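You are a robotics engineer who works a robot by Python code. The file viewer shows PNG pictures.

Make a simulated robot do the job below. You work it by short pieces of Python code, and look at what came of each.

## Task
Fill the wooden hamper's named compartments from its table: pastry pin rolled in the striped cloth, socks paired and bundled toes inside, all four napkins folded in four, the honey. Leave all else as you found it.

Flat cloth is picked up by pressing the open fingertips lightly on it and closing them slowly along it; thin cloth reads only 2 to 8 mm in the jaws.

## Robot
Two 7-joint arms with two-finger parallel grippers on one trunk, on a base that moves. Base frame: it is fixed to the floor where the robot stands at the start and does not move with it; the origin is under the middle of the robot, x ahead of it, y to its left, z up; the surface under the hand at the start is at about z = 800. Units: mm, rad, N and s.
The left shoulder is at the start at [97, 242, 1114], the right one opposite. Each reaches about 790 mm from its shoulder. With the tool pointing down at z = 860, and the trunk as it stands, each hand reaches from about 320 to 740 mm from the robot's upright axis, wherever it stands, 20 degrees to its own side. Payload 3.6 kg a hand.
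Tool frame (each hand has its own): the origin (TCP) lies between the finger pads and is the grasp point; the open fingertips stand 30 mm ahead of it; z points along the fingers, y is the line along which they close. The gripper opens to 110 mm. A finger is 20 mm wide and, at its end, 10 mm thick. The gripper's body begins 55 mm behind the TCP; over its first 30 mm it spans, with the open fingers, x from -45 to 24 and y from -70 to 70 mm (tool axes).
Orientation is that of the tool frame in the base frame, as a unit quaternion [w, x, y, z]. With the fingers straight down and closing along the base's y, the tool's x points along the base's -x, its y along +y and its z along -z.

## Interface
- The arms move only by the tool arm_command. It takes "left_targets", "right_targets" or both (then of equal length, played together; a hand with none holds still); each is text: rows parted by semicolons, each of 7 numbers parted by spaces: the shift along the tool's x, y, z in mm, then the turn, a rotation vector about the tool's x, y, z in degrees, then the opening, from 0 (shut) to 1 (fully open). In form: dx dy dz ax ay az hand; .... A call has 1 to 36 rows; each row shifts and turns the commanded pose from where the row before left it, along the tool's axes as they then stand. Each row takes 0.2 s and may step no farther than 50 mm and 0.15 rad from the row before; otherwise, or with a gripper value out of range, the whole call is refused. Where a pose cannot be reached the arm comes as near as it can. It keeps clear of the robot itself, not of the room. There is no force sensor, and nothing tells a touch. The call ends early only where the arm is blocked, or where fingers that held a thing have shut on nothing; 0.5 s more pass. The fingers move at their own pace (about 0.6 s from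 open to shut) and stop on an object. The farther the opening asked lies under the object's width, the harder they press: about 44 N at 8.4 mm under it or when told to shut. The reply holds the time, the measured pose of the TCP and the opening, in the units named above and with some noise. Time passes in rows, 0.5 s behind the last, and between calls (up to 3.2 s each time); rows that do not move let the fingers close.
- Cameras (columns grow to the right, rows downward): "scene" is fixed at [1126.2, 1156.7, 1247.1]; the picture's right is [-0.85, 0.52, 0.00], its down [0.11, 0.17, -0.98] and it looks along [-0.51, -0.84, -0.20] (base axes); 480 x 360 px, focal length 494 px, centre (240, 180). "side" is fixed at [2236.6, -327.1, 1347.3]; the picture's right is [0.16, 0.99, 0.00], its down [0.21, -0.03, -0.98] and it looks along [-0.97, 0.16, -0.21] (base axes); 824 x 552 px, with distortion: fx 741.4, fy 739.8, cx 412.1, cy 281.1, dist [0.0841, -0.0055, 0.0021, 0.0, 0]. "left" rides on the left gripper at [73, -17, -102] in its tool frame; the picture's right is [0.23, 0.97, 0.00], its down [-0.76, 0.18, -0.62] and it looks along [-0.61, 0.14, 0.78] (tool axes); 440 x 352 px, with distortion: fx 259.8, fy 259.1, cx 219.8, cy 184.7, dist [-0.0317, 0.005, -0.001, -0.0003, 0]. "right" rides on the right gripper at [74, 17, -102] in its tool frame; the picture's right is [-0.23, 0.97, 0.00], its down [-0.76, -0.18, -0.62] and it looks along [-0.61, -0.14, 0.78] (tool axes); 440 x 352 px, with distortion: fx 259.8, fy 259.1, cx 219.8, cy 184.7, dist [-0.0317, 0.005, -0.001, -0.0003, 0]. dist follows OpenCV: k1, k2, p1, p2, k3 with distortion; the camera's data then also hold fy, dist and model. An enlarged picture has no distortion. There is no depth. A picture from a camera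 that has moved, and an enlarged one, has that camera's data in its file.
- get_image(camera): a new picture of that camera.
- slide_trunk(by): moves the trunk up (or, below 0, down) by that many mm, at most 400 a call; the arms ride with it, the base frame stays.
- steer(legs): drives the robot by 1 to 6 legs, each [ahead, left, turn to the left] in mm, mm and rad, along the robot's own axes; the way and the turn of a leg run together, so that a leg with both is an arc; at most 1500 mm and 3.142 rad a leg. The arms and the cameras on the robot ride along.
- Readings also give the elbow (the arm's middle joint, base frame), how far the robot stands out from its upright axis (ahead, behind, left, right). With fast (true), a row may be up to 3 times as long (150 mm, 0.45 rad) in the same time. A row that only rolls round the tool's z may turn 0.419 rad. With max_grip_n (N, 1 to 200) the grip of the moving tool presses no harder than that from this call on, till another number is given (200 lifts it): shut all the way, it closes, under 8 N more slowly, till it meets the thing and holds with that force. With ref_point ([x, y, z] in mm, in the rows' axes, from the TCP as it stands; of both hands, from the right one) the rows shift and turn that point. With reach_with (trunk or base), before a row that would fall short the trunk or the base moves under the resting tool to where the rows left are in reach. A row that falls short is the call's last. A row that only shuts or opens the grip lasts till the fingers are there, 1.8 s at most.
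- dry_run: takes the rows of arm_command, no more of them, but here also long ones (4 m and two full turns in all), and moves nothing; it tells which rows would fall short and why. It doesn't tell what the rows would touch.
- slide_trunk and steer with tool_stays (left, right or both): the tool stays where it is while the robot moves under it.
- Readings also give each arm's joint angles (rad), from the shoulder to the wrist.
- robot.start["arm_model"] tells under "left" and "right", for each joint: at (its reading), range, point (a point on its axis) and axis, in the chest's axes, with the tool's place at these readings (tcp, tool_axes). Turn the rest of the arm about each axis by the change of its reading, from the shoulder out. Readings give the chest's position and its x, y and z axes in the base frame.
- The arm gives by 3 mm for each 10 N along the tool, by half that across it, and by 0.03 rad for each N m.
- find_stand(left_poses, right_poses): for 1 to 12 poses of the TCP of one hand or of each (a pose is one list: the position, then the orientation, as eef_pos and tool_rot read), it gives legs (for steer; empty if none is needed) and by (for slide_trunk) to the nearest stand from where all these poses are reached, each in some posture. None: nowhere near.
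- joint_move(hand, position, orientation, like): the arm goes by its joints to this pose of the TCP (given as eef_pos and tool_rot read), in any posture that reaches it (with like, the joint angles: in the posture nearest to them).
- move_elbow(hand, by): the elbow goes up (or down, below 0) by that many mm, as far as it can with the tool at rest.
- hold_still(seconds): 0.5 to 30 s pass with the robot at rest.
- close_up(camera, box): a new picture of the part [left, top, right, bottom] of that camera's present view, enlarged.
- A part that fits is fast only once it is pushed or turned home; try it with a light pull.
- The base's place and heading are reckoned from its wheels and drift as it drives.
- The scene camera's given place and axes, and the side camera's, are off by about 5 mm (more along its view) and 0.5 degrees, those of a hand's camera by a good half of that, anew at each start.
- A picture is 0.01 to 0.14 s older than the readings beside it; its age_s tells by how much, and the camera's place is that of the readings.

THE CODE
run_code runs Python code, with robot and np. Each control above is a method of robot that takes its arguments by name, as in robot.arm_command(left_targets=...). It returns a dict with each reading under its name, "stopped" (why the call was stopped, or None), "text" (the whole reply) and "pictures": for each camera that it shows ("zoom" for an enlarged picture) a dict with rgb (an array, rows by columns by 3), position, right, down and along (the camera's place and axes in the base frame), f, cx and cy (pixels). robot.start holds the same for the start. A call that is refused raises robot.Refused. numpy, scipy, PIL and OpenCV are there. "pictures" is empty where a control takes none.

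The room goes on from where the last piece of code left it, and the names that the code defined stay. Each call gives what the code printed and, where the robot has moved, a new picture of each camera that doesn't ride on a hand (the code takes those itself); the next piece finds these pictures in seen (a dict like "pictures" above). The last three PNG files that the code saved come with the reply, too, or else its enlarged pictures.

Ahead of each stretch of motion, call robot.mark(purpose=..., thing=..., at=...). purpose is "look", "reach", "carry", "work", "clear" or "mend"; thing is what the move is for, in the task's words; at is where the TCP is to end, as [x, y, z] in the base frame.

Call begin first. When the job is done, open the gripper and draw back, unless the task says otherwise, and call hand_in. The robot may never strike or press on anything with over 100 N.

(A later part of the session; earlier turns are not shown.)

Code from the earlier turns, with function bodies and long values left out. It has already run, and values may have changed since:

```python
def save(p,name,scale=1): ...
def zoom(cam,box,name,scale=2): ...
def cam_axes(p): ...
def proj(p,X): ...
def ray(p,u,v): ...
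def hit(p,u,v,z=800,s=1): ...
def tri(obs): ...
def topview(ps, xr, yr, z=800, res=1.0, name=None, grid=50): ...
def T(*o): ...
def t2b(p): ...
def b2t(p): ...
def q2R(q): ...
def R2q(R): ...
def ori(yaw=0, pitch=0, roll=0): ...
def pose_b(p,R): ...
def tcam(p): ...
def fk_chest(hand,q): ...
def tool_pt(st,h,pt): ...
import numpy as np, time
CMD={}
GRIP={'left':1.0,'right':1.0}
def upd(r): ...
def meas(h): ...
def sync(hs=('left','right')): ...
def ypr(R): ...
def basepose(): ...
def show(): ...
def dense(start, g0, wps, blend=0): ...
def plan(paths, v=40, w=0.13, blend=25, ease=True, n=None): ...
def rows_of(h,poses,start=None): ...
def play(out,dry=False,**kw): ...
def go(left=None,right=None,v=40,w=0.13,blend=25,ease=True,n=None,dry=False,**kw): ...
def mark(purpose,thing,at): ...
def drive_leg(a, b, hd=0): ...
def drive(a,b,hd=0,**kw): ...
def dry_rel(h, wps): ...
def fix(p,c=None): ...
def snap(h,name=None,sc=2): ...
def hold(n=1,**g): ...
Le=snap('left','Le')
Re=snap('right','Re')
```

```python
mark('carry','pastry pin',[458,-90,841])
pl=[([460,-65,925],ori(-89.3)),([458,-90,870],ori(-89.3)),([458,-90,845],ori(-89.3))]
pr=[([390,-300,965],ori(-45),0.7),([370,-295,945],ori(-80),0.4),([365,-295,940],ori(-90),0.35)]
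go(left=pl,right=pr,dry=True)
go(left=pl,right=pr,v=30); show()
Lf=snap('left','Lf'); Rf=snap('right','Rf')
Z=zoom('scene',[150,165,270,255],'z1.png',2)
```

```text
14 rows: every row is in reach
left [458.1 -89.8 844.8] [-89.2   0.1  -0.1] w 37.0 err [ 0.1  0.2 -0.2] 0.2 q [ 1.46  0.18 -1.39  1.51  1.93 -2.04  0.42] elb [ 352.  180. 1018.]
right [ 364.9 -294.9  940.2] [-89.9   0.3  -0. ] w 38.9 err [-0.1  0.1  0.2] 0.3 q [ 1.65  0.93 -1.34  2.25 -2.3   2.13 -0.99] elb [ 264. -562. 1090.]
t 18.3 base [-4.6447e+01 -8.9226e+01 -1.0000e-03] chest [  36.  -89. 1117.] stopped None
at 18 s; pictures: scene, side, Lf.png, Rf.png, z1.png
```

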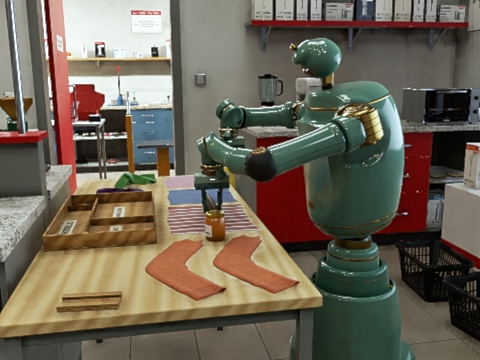

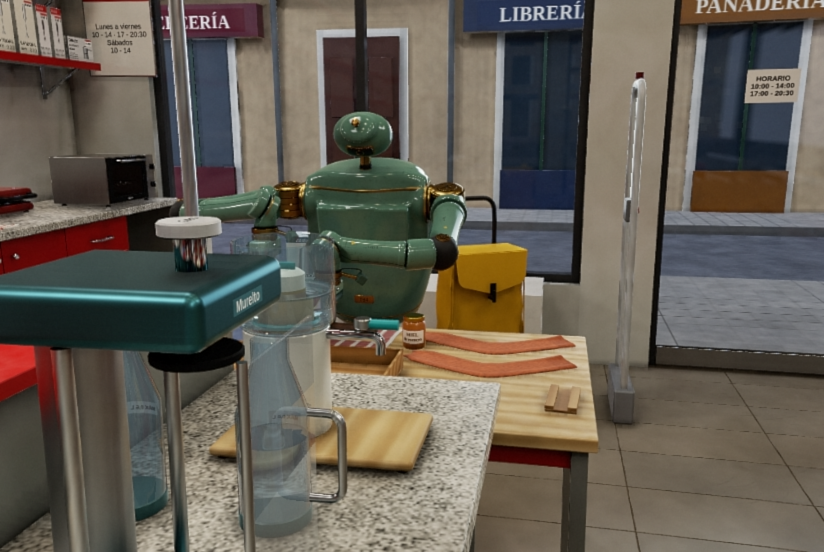

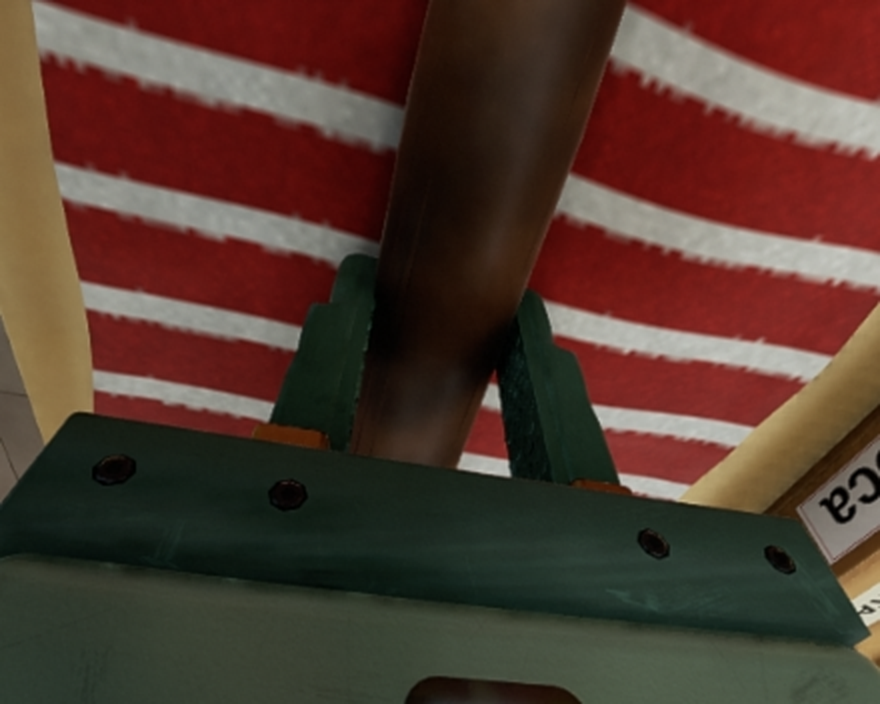

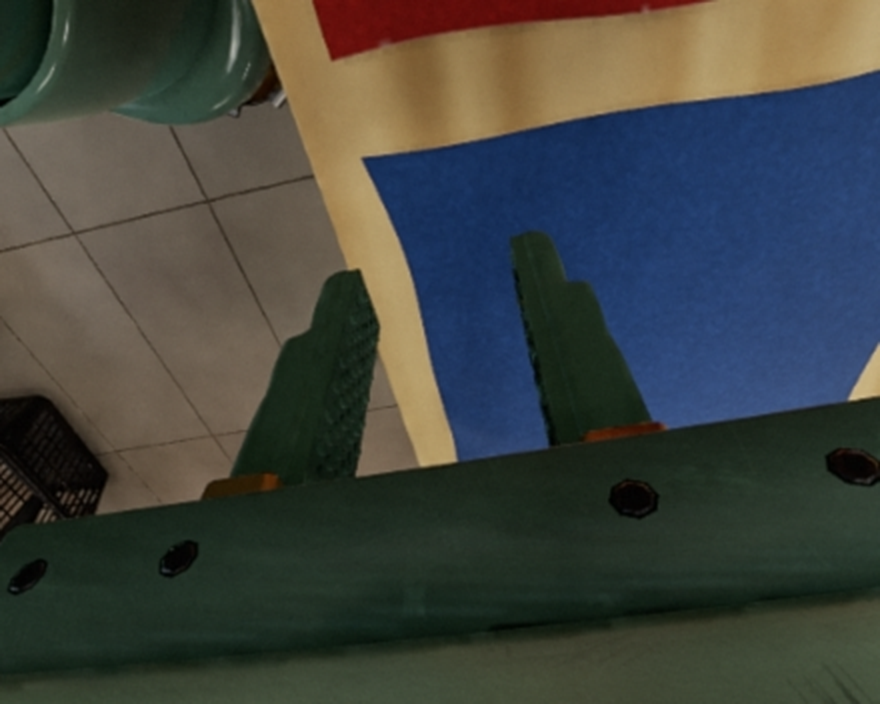

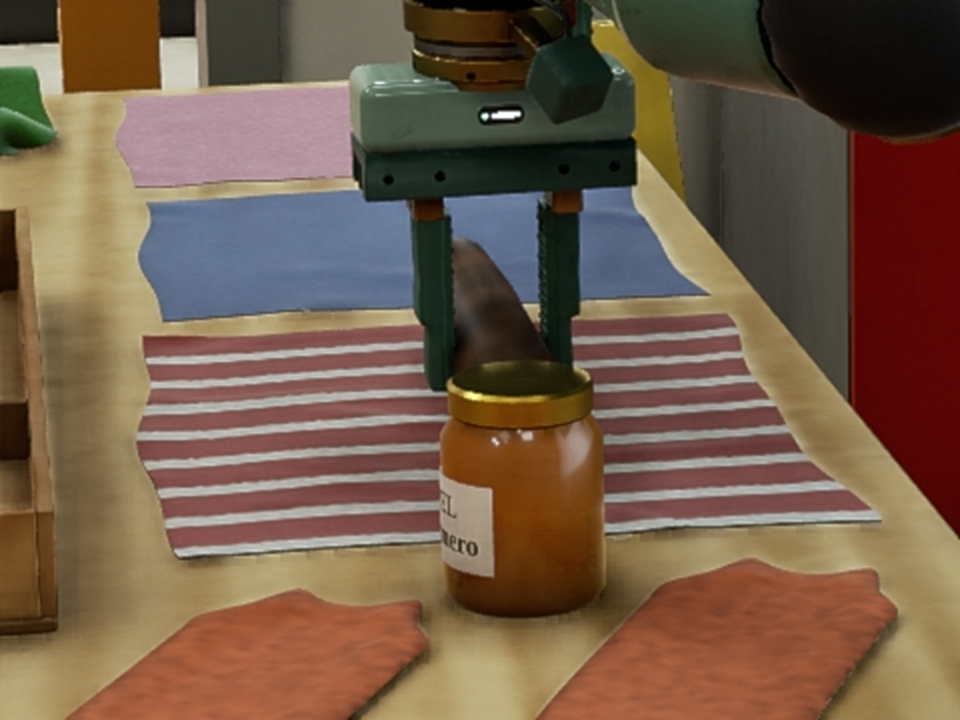

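```python
go(left=[([458,-90,839.5],)],n=2); show()
print([hit(Rf,u,v,801,2).round(1) for u,v in ((332,60),(315,2),(362,158),(253,2),(419,465))])
print([hit(Lf,u,v,801,2).round(1) for u,v in ((34,2),(60,200),(92,400),(880,303),(685,497))])
```

```text
left [457.6 -89.9 839.4] [-89.2  -0.3   0. ] w 37.0 err [-0.4  0.1 -0.1] 0.3 q [ 1.46  0.17 -1.4   1.51  1.92 -2.04  0.42] elb [ 351.  178. 1016.]
right [ 364.7 -294.6  940.4] [-89.9   0.3  -0. ] w 38.9 err [-0.3  0.4  0.4] 0.3 q [ 1.65  0.92 -1.34  2.25 -2.3   2.13 -0.99] elb [ 264. -562. 1090.]
t 19.1 base [-4.6447e+01 -8.9226e+01 -1.0000e-03] chest [  36.  -89. 1117.] stopped None
[array([ 329.9, -249.4,  801. ]), array([ 330.2, -229.9,  801. ]), array([ 329.7, -288.1,  801. ]), array([ 307.7, -224.6,  801. ]), array([ 304.2, -490.5,  801. ])]
[array([348.3, -42.2, 801. ]), array([345.1, -91.9, 801. ]), array([ 341.1, -173.3,  801. ]), array([602.2, -63.9, 801. ]), array([ 592.5, -171.9,  801. ])]
at 19 s; pictures: scene, side
```

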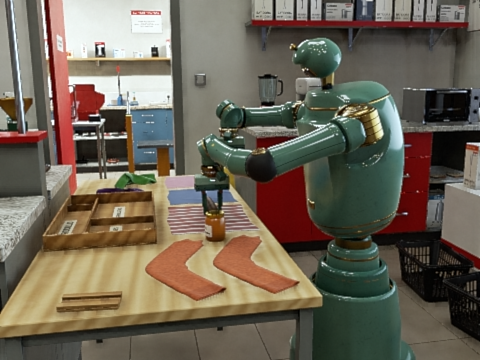

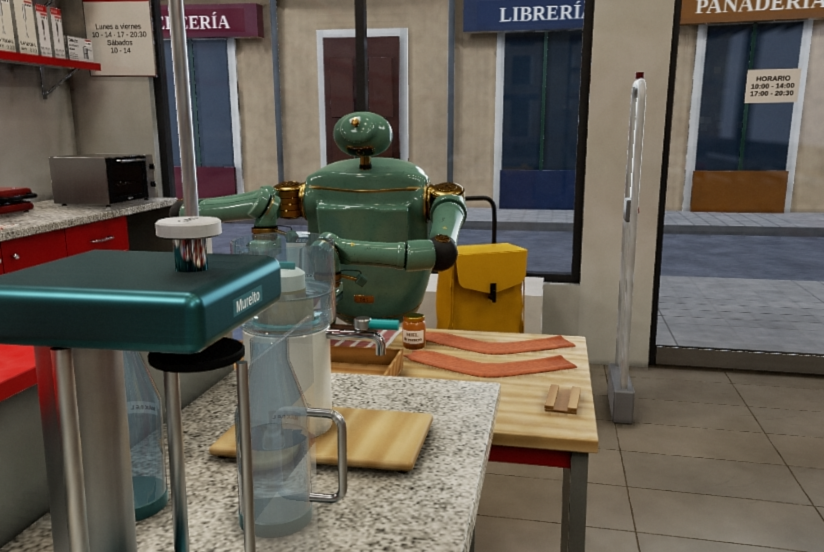

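```python
go(left=[([458,-90,836.5],)],n=1); show()
Lg=snap('left','Lg')
```

```text
left [457.5 -90.9 837.8] [-89.2  -0.2  -0.1] w 37.0 err [-0.5 -0.9  1.3] 0.3 q [ 1.45  0.17 -1.4   1.5   1.91 -2.04  0.41] elb [ 350.  177. 1014.]
right [ 364.6 -294.5  940.4] [-89.9   0.3  -0. ] w 38.9 err [-0.4  0.5  0.4] 0.3 q [ 1.65  0.92 -1.34  2.25 -2.3   2.13 -0.99] elb [ 264. -562. 1090.]
t 19.6 base [-4.6447e+01 -8.9226e+01 -1.0000e-03] chest [  36.  -89. 1117.] stopped None
at 20 s; pictures: scene, side, Lg.png
```

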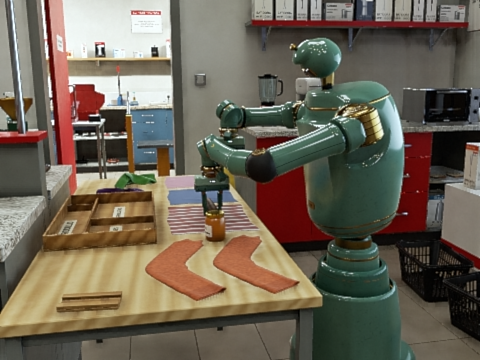

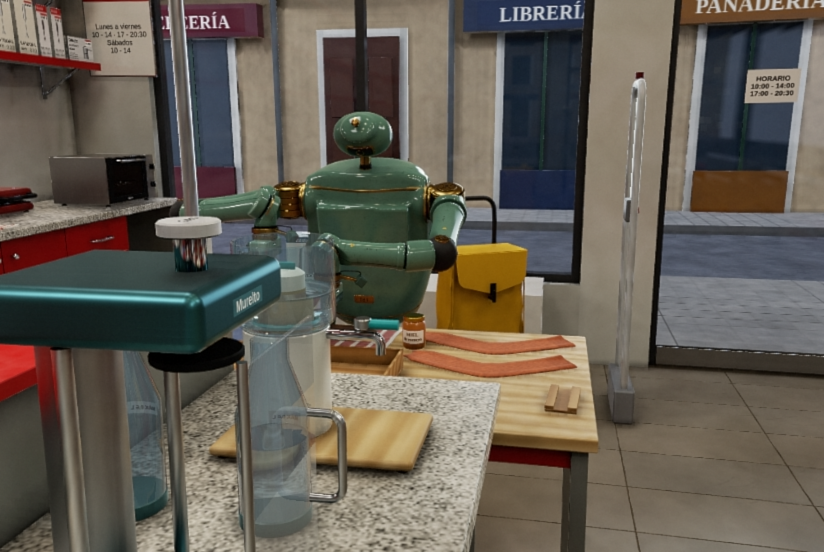

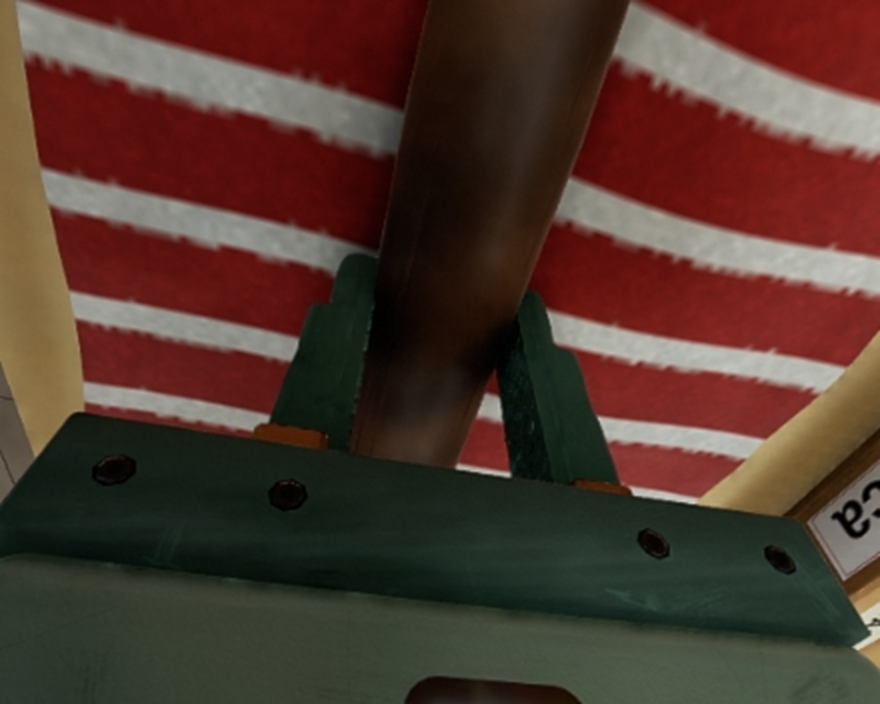

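```python
mark('clear','pastry pin',[455,-85,885])
play({'left':[(np.array([458,-90,837.5]),ori(-89.3),0.36),(np.array([458,-90,838]),ori(-89.3),0.44),(np.array([458,-90,839]),ori(-89.3),0.5),(np.array([458,-90,855]),ori(-89.3),0.5)]})
mark('reach','striped cloth',[360,10,828])
go(left=[([455,-85,888],ori(-90),0.5),([362,10,868],ori(-90),0.36)],right=[([362,-275,920],ori(-90),0.36),([352,-190,868],ori(-90),0.36)],v=35); show()
Lg=snap('left','Lg'); Rg=snap('right','Rg')
topview([Lg],(280,560),(-200,150),z=798,res=0.6,name='t.png',grid=25)
```

```text
left [361.7   9.8 867.3] [-89.9   0.1  -0.1] w 40.2 err [-0.3 -0.2 -0.7] 0.1 q [ 1.47  0.56 -1.43  2.12  2.03 -2.08  0.66] elb [ 321.  296. 1032.]
right [ 351.1 -189.   868.2] [-89.8   0.1   0.3] w 38.9 err [-0.9  1.   0.2] 0.4 q [ 1.48  0.58 -1.44  2.17 -2.52  2.08 -0.71] elb [ 320. -476. 1034.]
t 22.7 base [-4.6447e+01 -8.9226e+01 -1.0000e-03] chest [  35.  -89. 1118.] stopped None
at 23 s; pictures: scene, side, Lg.png, Rg.png, t.png
```

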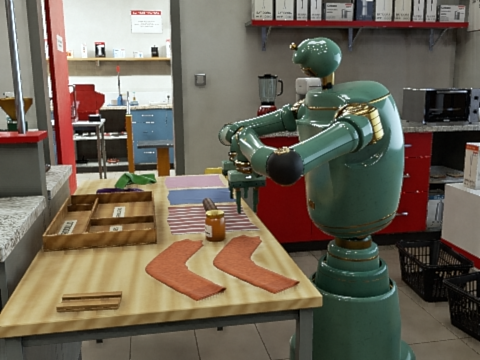

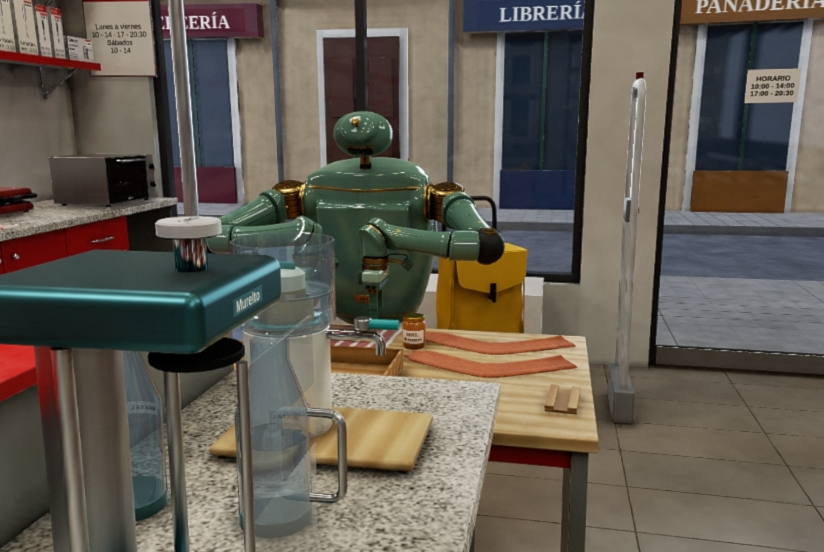

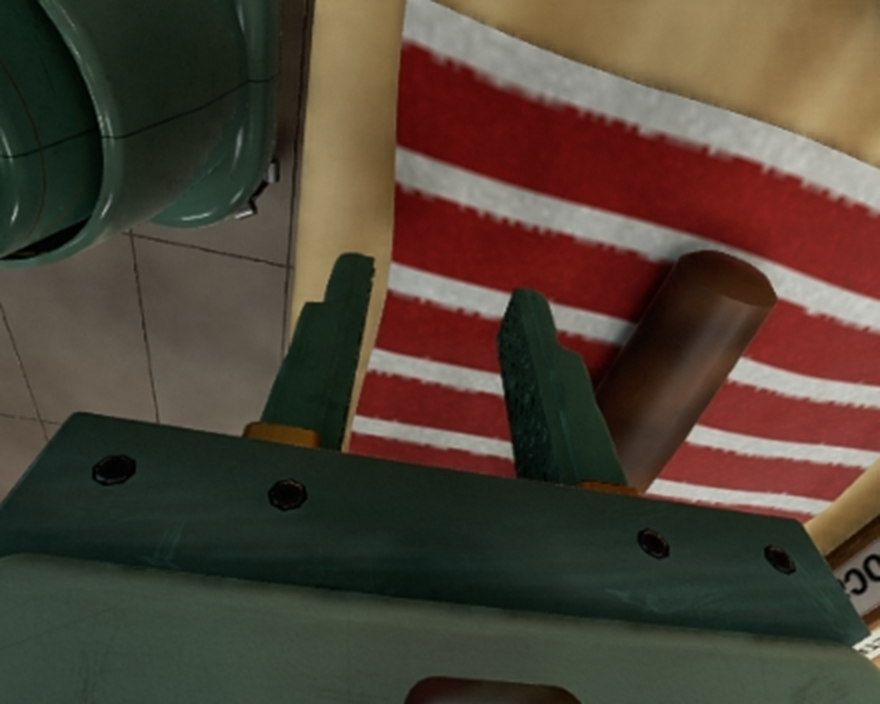

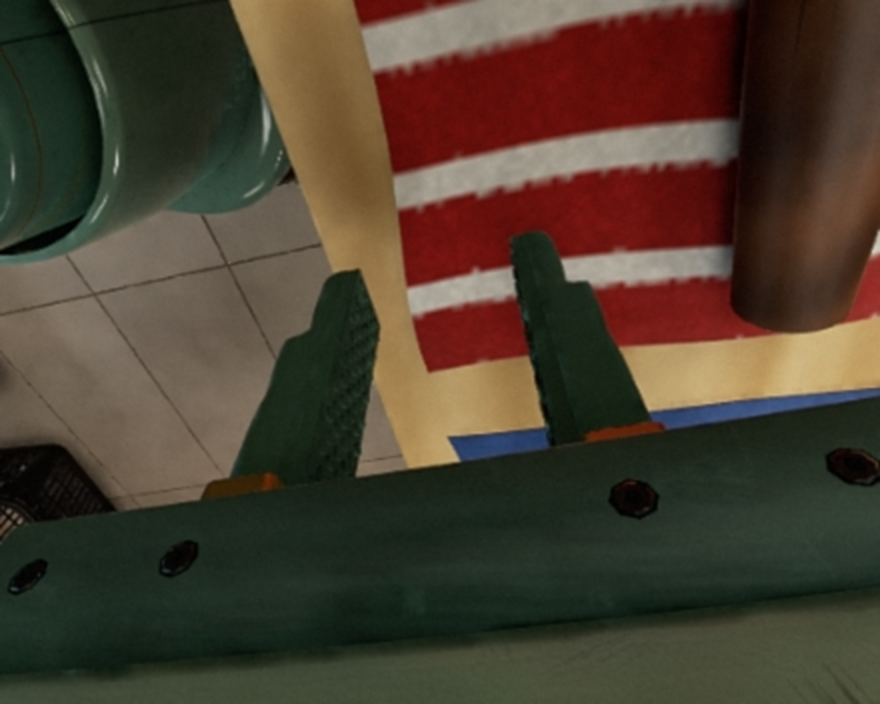

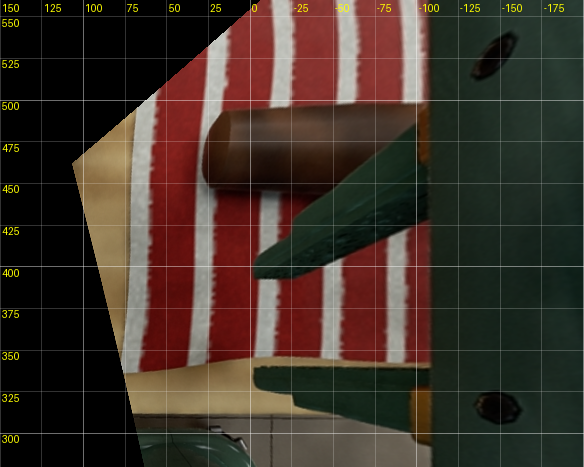

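```python
print([hit(Rg,u,v,800,2).round(1) for u,v in ((355,2),(390,160),(410,300),(428,372))])
print([hit(Rg,u,v,819,2).round(1) for u,v in ((748,2),(731,300),(857,290))])
print([hit(Lg,u,v,817,2).round(1) for u,v in ((678,262),(777,298),(600,385),(645,490))])
print(T((Rf,332/2,60/2),(Rg,428/2,372/2)))
g=36/110
go(left=[([368,10,840],ori(-90),g),([368,10,830],ori(-90),g)],right=[([356,-190,842],ori(-90),g),([356,-190,832],ori(-90),g)],v=20); show()
```

```text
[array([ 341.5, -125.7,  800. ]), array([ 339.3, -166.3,  800. ]), array([ 332.6, -215.7,  800. ]), array([ 331.1, -250. ,  800. ])]
[array([ 432.4, -144.5,  819. ]), array([ 437.9, -227.5,  819. ]), array([ 478. , -232.6,  819. ])]
[array([436.1,  29. , 817. ]), array([476.3,  24.7, 817. ]), array([433. , -25.5, 817. ]), array([480.3, -80.3, 817. ])]
(array([ 330.6, -249.4,  801. ]), [array([ 0.9, -0.3]), array([-0.8,  0.3])])
left [367.3  10.2 830. ] [-90.    0.1   0.2] w 34.0 err [-0.7  0.2 -0. ] 0.2 q [ 1.37  0.56 -1.44  2.07  1.9  -2.04  0.58] elb [ 312.  294. 1005.]
right [ 355.3 -189.7  832.5] [-90.2   0.2   0.1] w 35.9 err [-0.7  0.3  0.5] 0.3 q [ 1.41  0.58 -1.48  2.12 -2.57  2.   -0.71] elb [ 314. -476. 1015.]
t 24.0 base [-4.6447e+01 -8.9226e+01 -1.0000e-03] chest [  35.  -89. 1119.] stopped None
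at 24 s; pictures: scene, side
```

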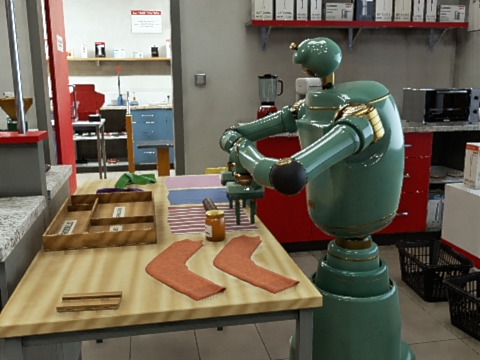

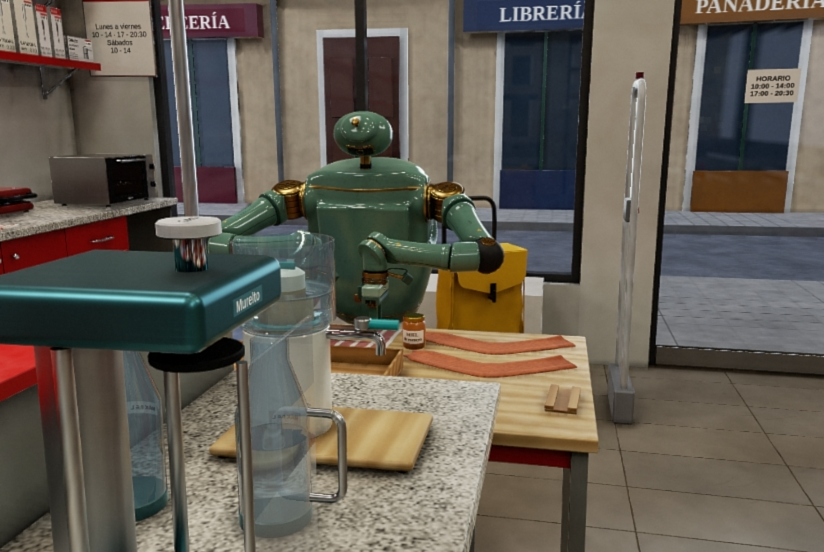

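```python
go(left=[([368,10,826.5],)],right=[([358,-190,829],)],n=1); show()
Lg=snap('left','Lg'); Rg=snap('right','Rg')
Z=zoom('scene',[180,175,280,250],'z1.png',2)
```

```text
left [367.5  10.  829.8] [-90.   -0.    0.2] w 34.3 err [-0.5  0.   3.3] 0.2 q [ 1.37  0.56 -1.44  2.07  1.9  -2.04  0.58] elb [ 312.  294. 1005.]
right [ 355.8 -189.7  831.4] [-90.2   0.2   0. ] w 36.2 err [-2.2  0.3  2.4] 0.2 q [ 1.41  0.58 -1.49  2.12 -2.56  2.   -0.71] elb [ 314. -476. 1015.]
t 24.8 base [-4.6447e+01 -8.9226e+01 -1.0000e-03] chest [  34.  -89. 1119.] stopped None
at 25 s; pictures: scene, side, Lg.png, Rg.png, z1.png
```

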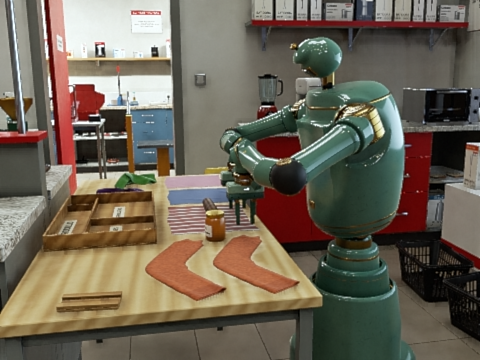

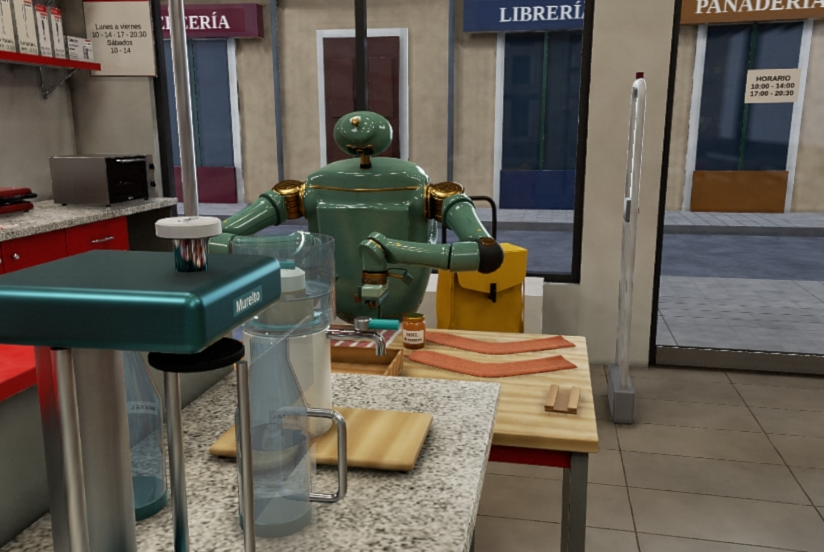

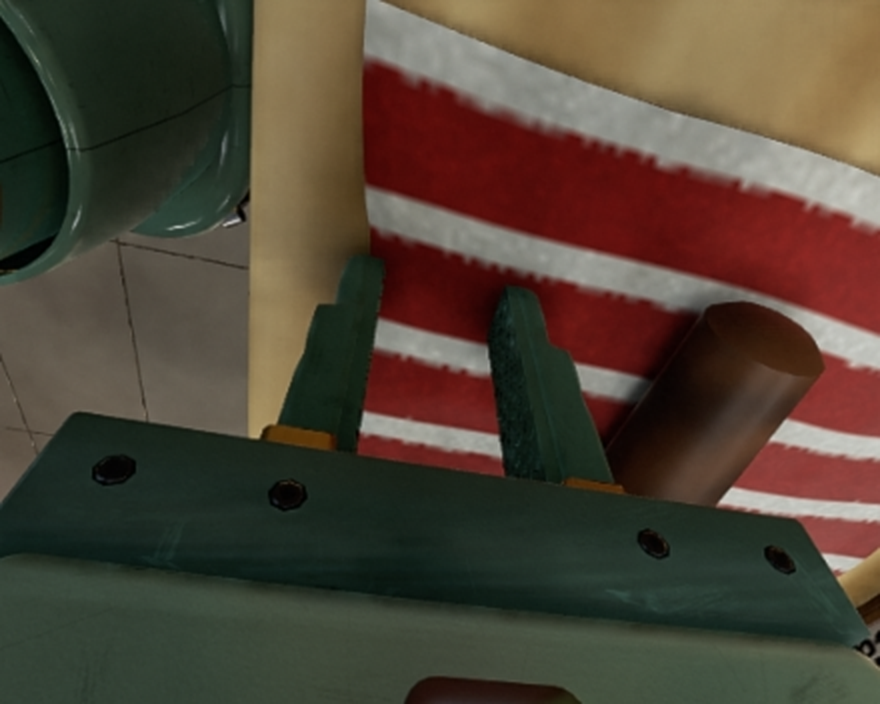

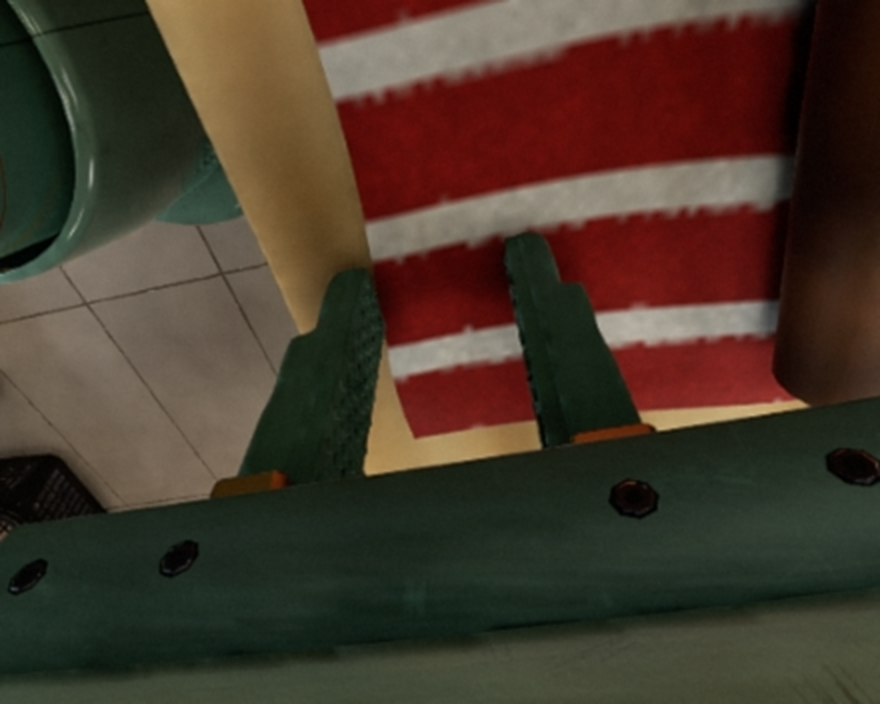

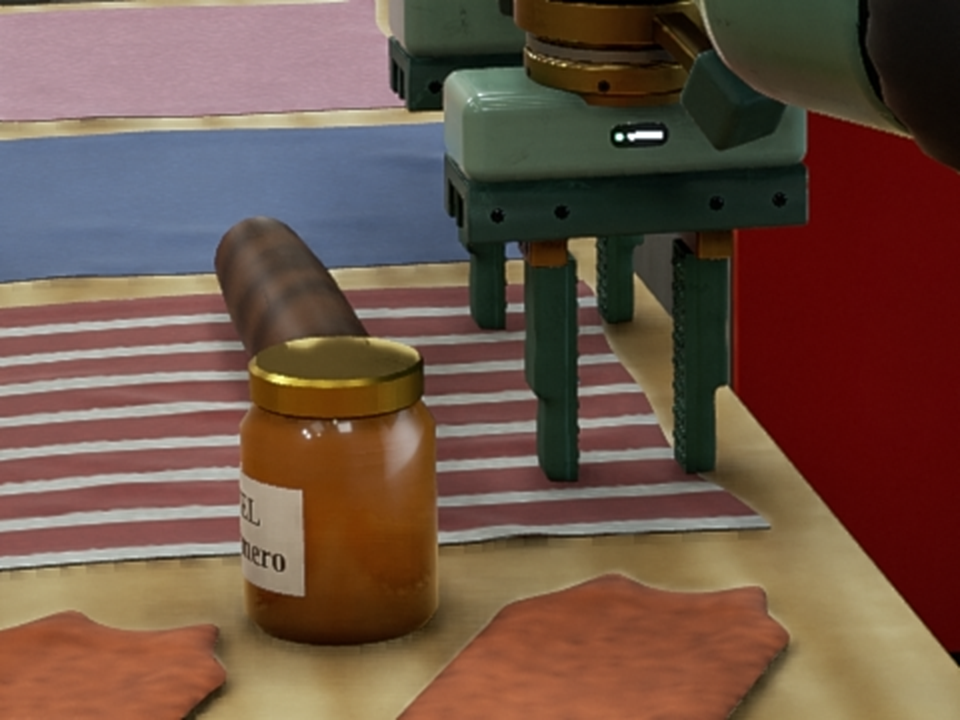

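```python
mark('work','striped cloth',[384,10,828])
def pinch_rows(h,shift,z,n=6,gend=0.0):
    p,R=CMD[h]; g0=GRIP[h]; out=[]
    for i in range(1,n+1):
        f=i/n; q=p+np.array([shift[0],shift[1],0])*f; q[2]=z; out.append((q,R,g0+(gend-g0)*f))
    return out+[out[-1]]
play({'left':pinch_rows('left',(15,0),827.8),'right':pinch_rows('right',(15,0),829.4)}); show()
Lg=snap('left','Lg'); Rg=snap('right','Rg')
Z=zoom('scene',[180,175,280,250],'z1.png',2)
```

```text
left [381.7   9.4 830.1] [-90.2   0.3  -0.1] w 2.2 err [-1.3 -0.6  2.3] 0.4 q [ 1.38  0.55 -1.42  2.01  1.9  -2.03  0.53] elb [ 313.  291. 1006.]
right [ 372.  -189.8  831.6] [-90.   -0.1  -0.1] w 2.2 err [-1.   0.2  2.2] 0.1 q [ 1.42  0.57 -1.48  2.06 -2.54  1.98 -0.75] elb [ 316. -473. 1018.]
t 26.6 base [-4.6447e+01 -8.9226e+01 -1.0000e-03] chest [  34.  -89. 1119.] stopped None
at 27 s; pictures: scene, side, Lg.png, Rg.png, z1.png
```

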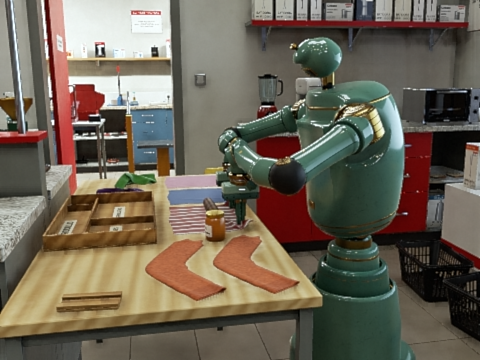

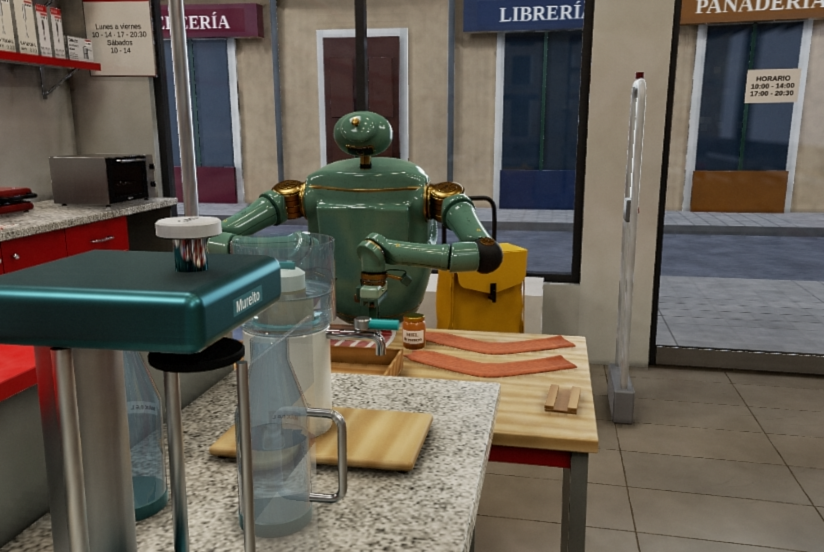

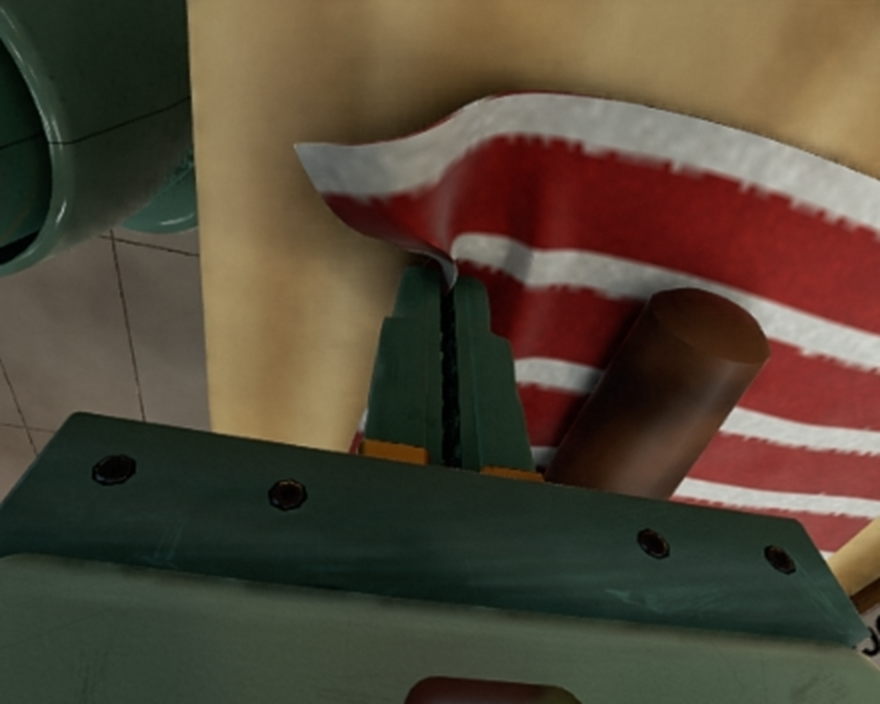

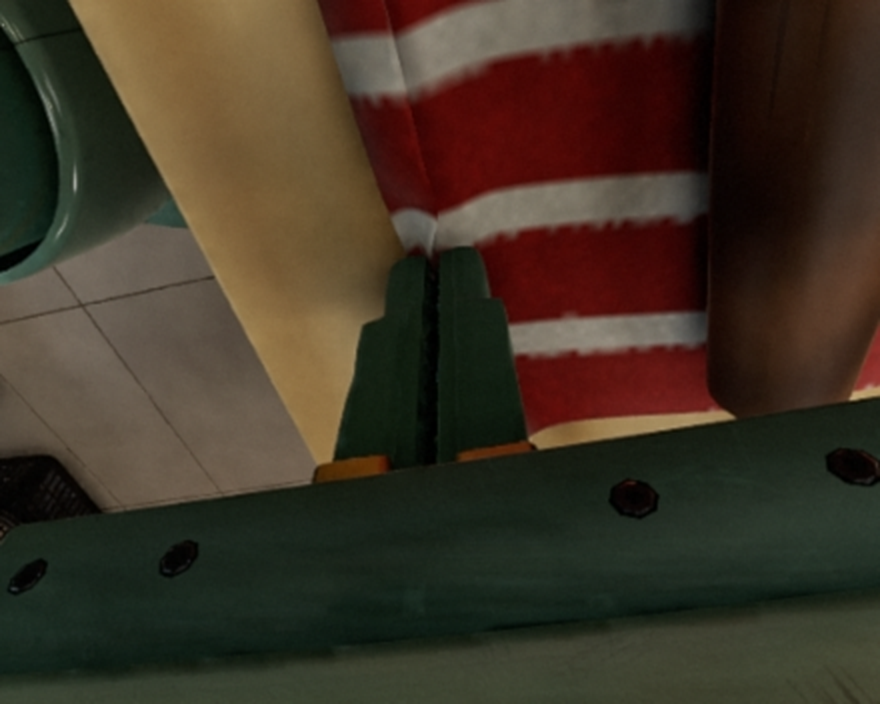

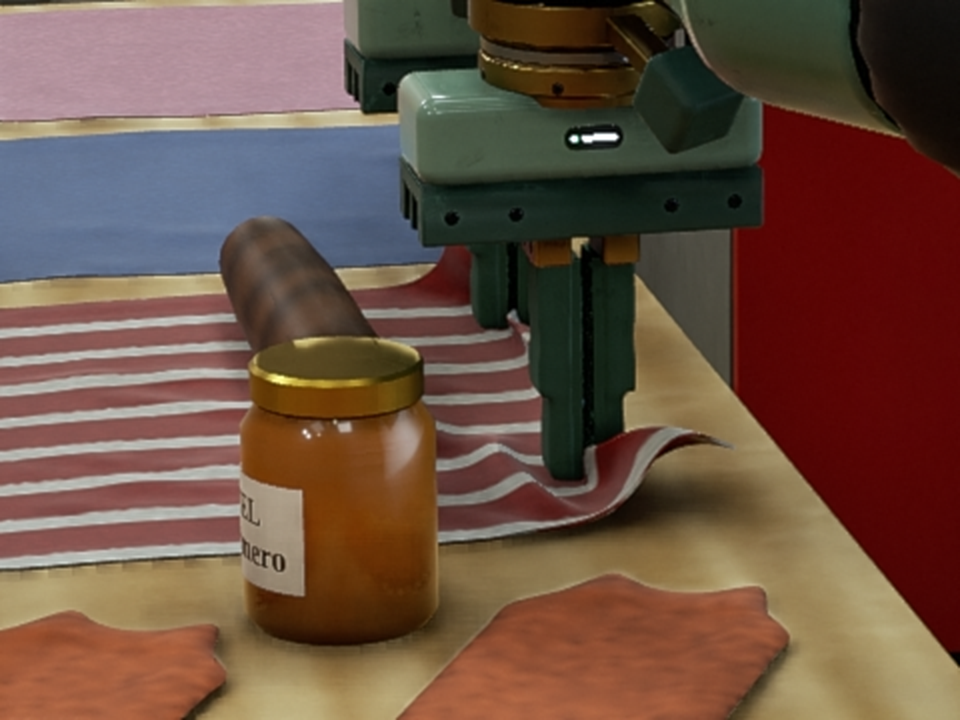

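```python
mark('work','striped cloth',[470,10,875])
ZT={'left':829.5,'right':831.0}  # TCP height with fingertips on the table
def tip(h,a,b,hgt): return [a,b,ZT[h]+hgt]
pl=[(tip('left',a,10,z),) for a,z in((388,22),(407,48),(436,61),(460,55),(470,45))]
pr=[(tip('right',a,-190,z),) for a,z in((378,24),(400,54),(435,70),(466,62),(478,45))]
go(left=pl,right=pr,v=15,blend=10); show()
def look(box=[170,175,290,265]):
    global Lg,Rg,Z
    Lg=snap('left','Lg'); Rg=snap('right','Rg'); Z=tcam(zoom('scene',box,'z1.png',2))
look([160,165,270,250])
```

```text
left [470.1   9.8 873.8] [-90.    0.2  -0.1] w 2.2 err [ 0.1 -0.2 -0.7] 0.2 q [ 1.49  0.46 -1.34  1.69  2.04 -2.1   0.33] elb [ 336.  265. 1035.]
right [ 476.6 -189.5  876.4] [-90.   -0.1   0.1] w 2.2 err [-1.4  0.5  0.4] 0.1 q [ 1.58  0.47 -1.44  1.67 -2.4   1.98 -1.04] elb [ 341. -446. 1057.]
t 29.5 base [-4.6447e+01 -8.9226e+01 -1.0000e-03] chest [  36.  -89. 1117.] stopped None
at 30 s; pictures: scene, side, Lg.png, Rg.png, z1.png
```

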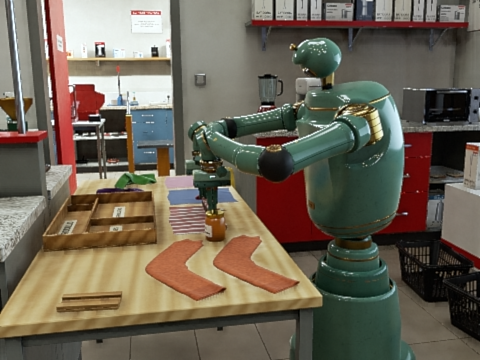

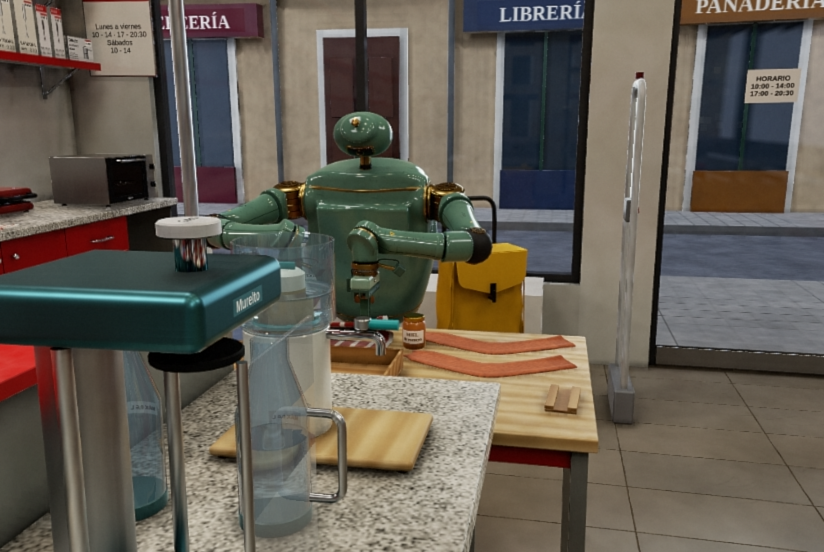

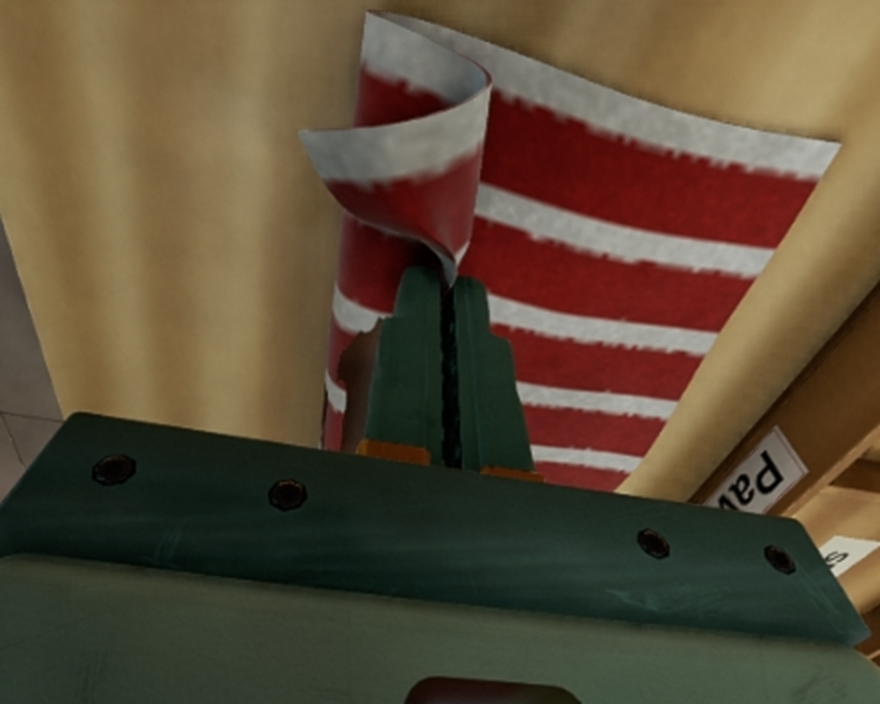

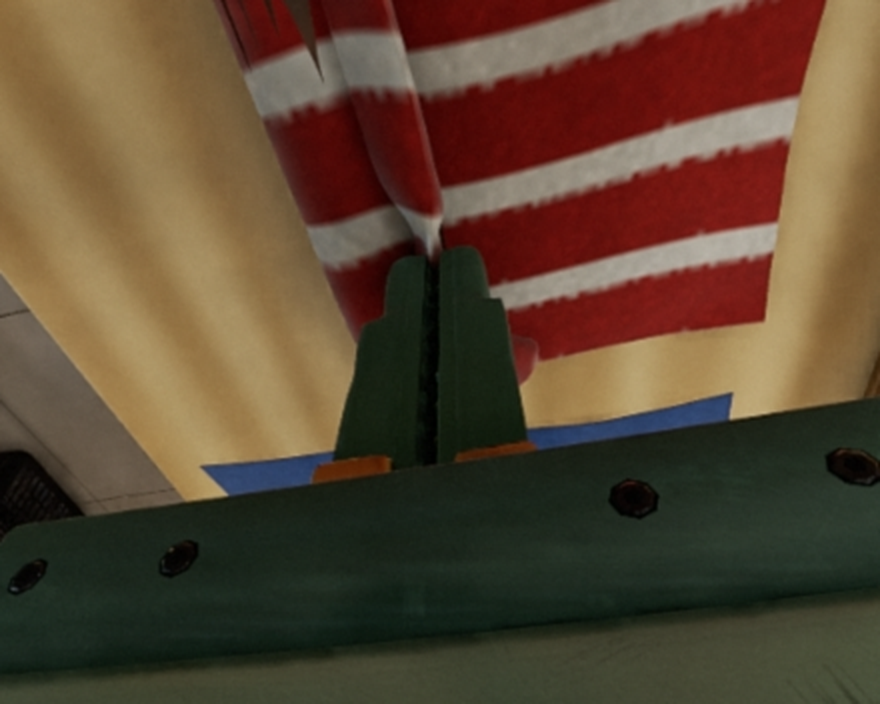

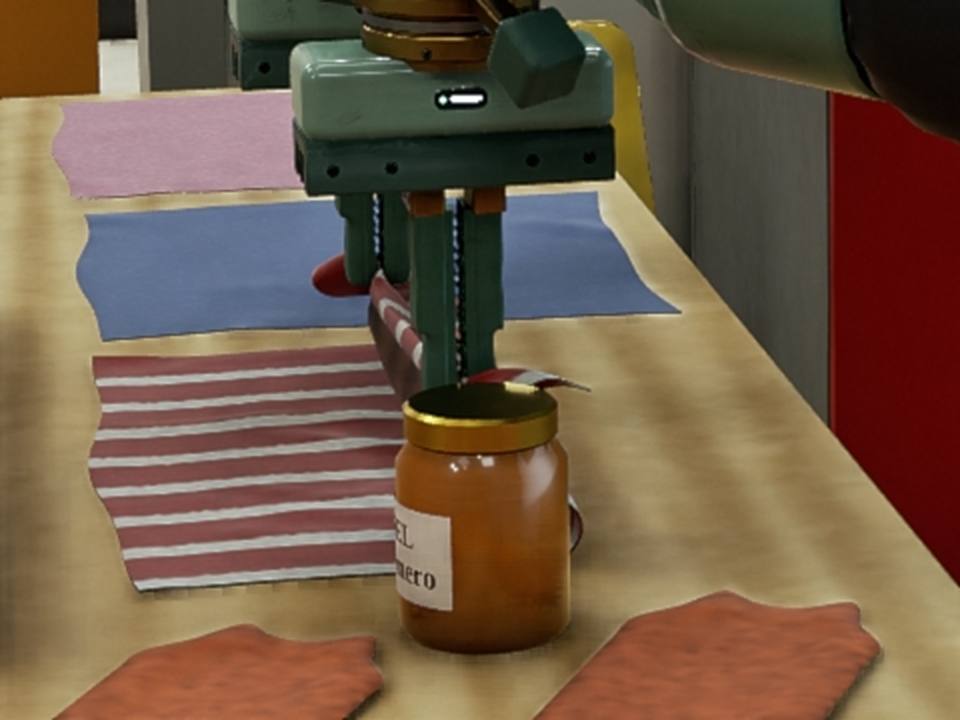

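```python
go(right=[(tip('right',496,-190,48),None,0.36)],n=4,ease=False); show()
look([160,165,270,250])
```

```text
left [470.3  10.2 873.7] [-90.    0.1  -0.1] w 2.2 err [ 0.3  0.2 -0.8] 0.1 q [ 1.5   0.46 -1.34  1.69  2.04 -2.1   0.33] elb [ 336.  265. 1035.]
right [ 495.2 -189.6  879.1] [-90.2  -0.1  -0.1] w 39.2 err [-0.8  0.4  0.1] 0.2 q [ 1.6   0.44 -1.45  1.58 -2.38  1.97 -1.09] elb [ 345. -438. 1062.]
t 30.7 base [-4.6447e+01 -8.9226e+01 -1.0000e-03] chest [  36.  -89. 1117.] stopped None
at 31 s; pictures: scene, side, Lg.png, Rg.png, z1.png
```

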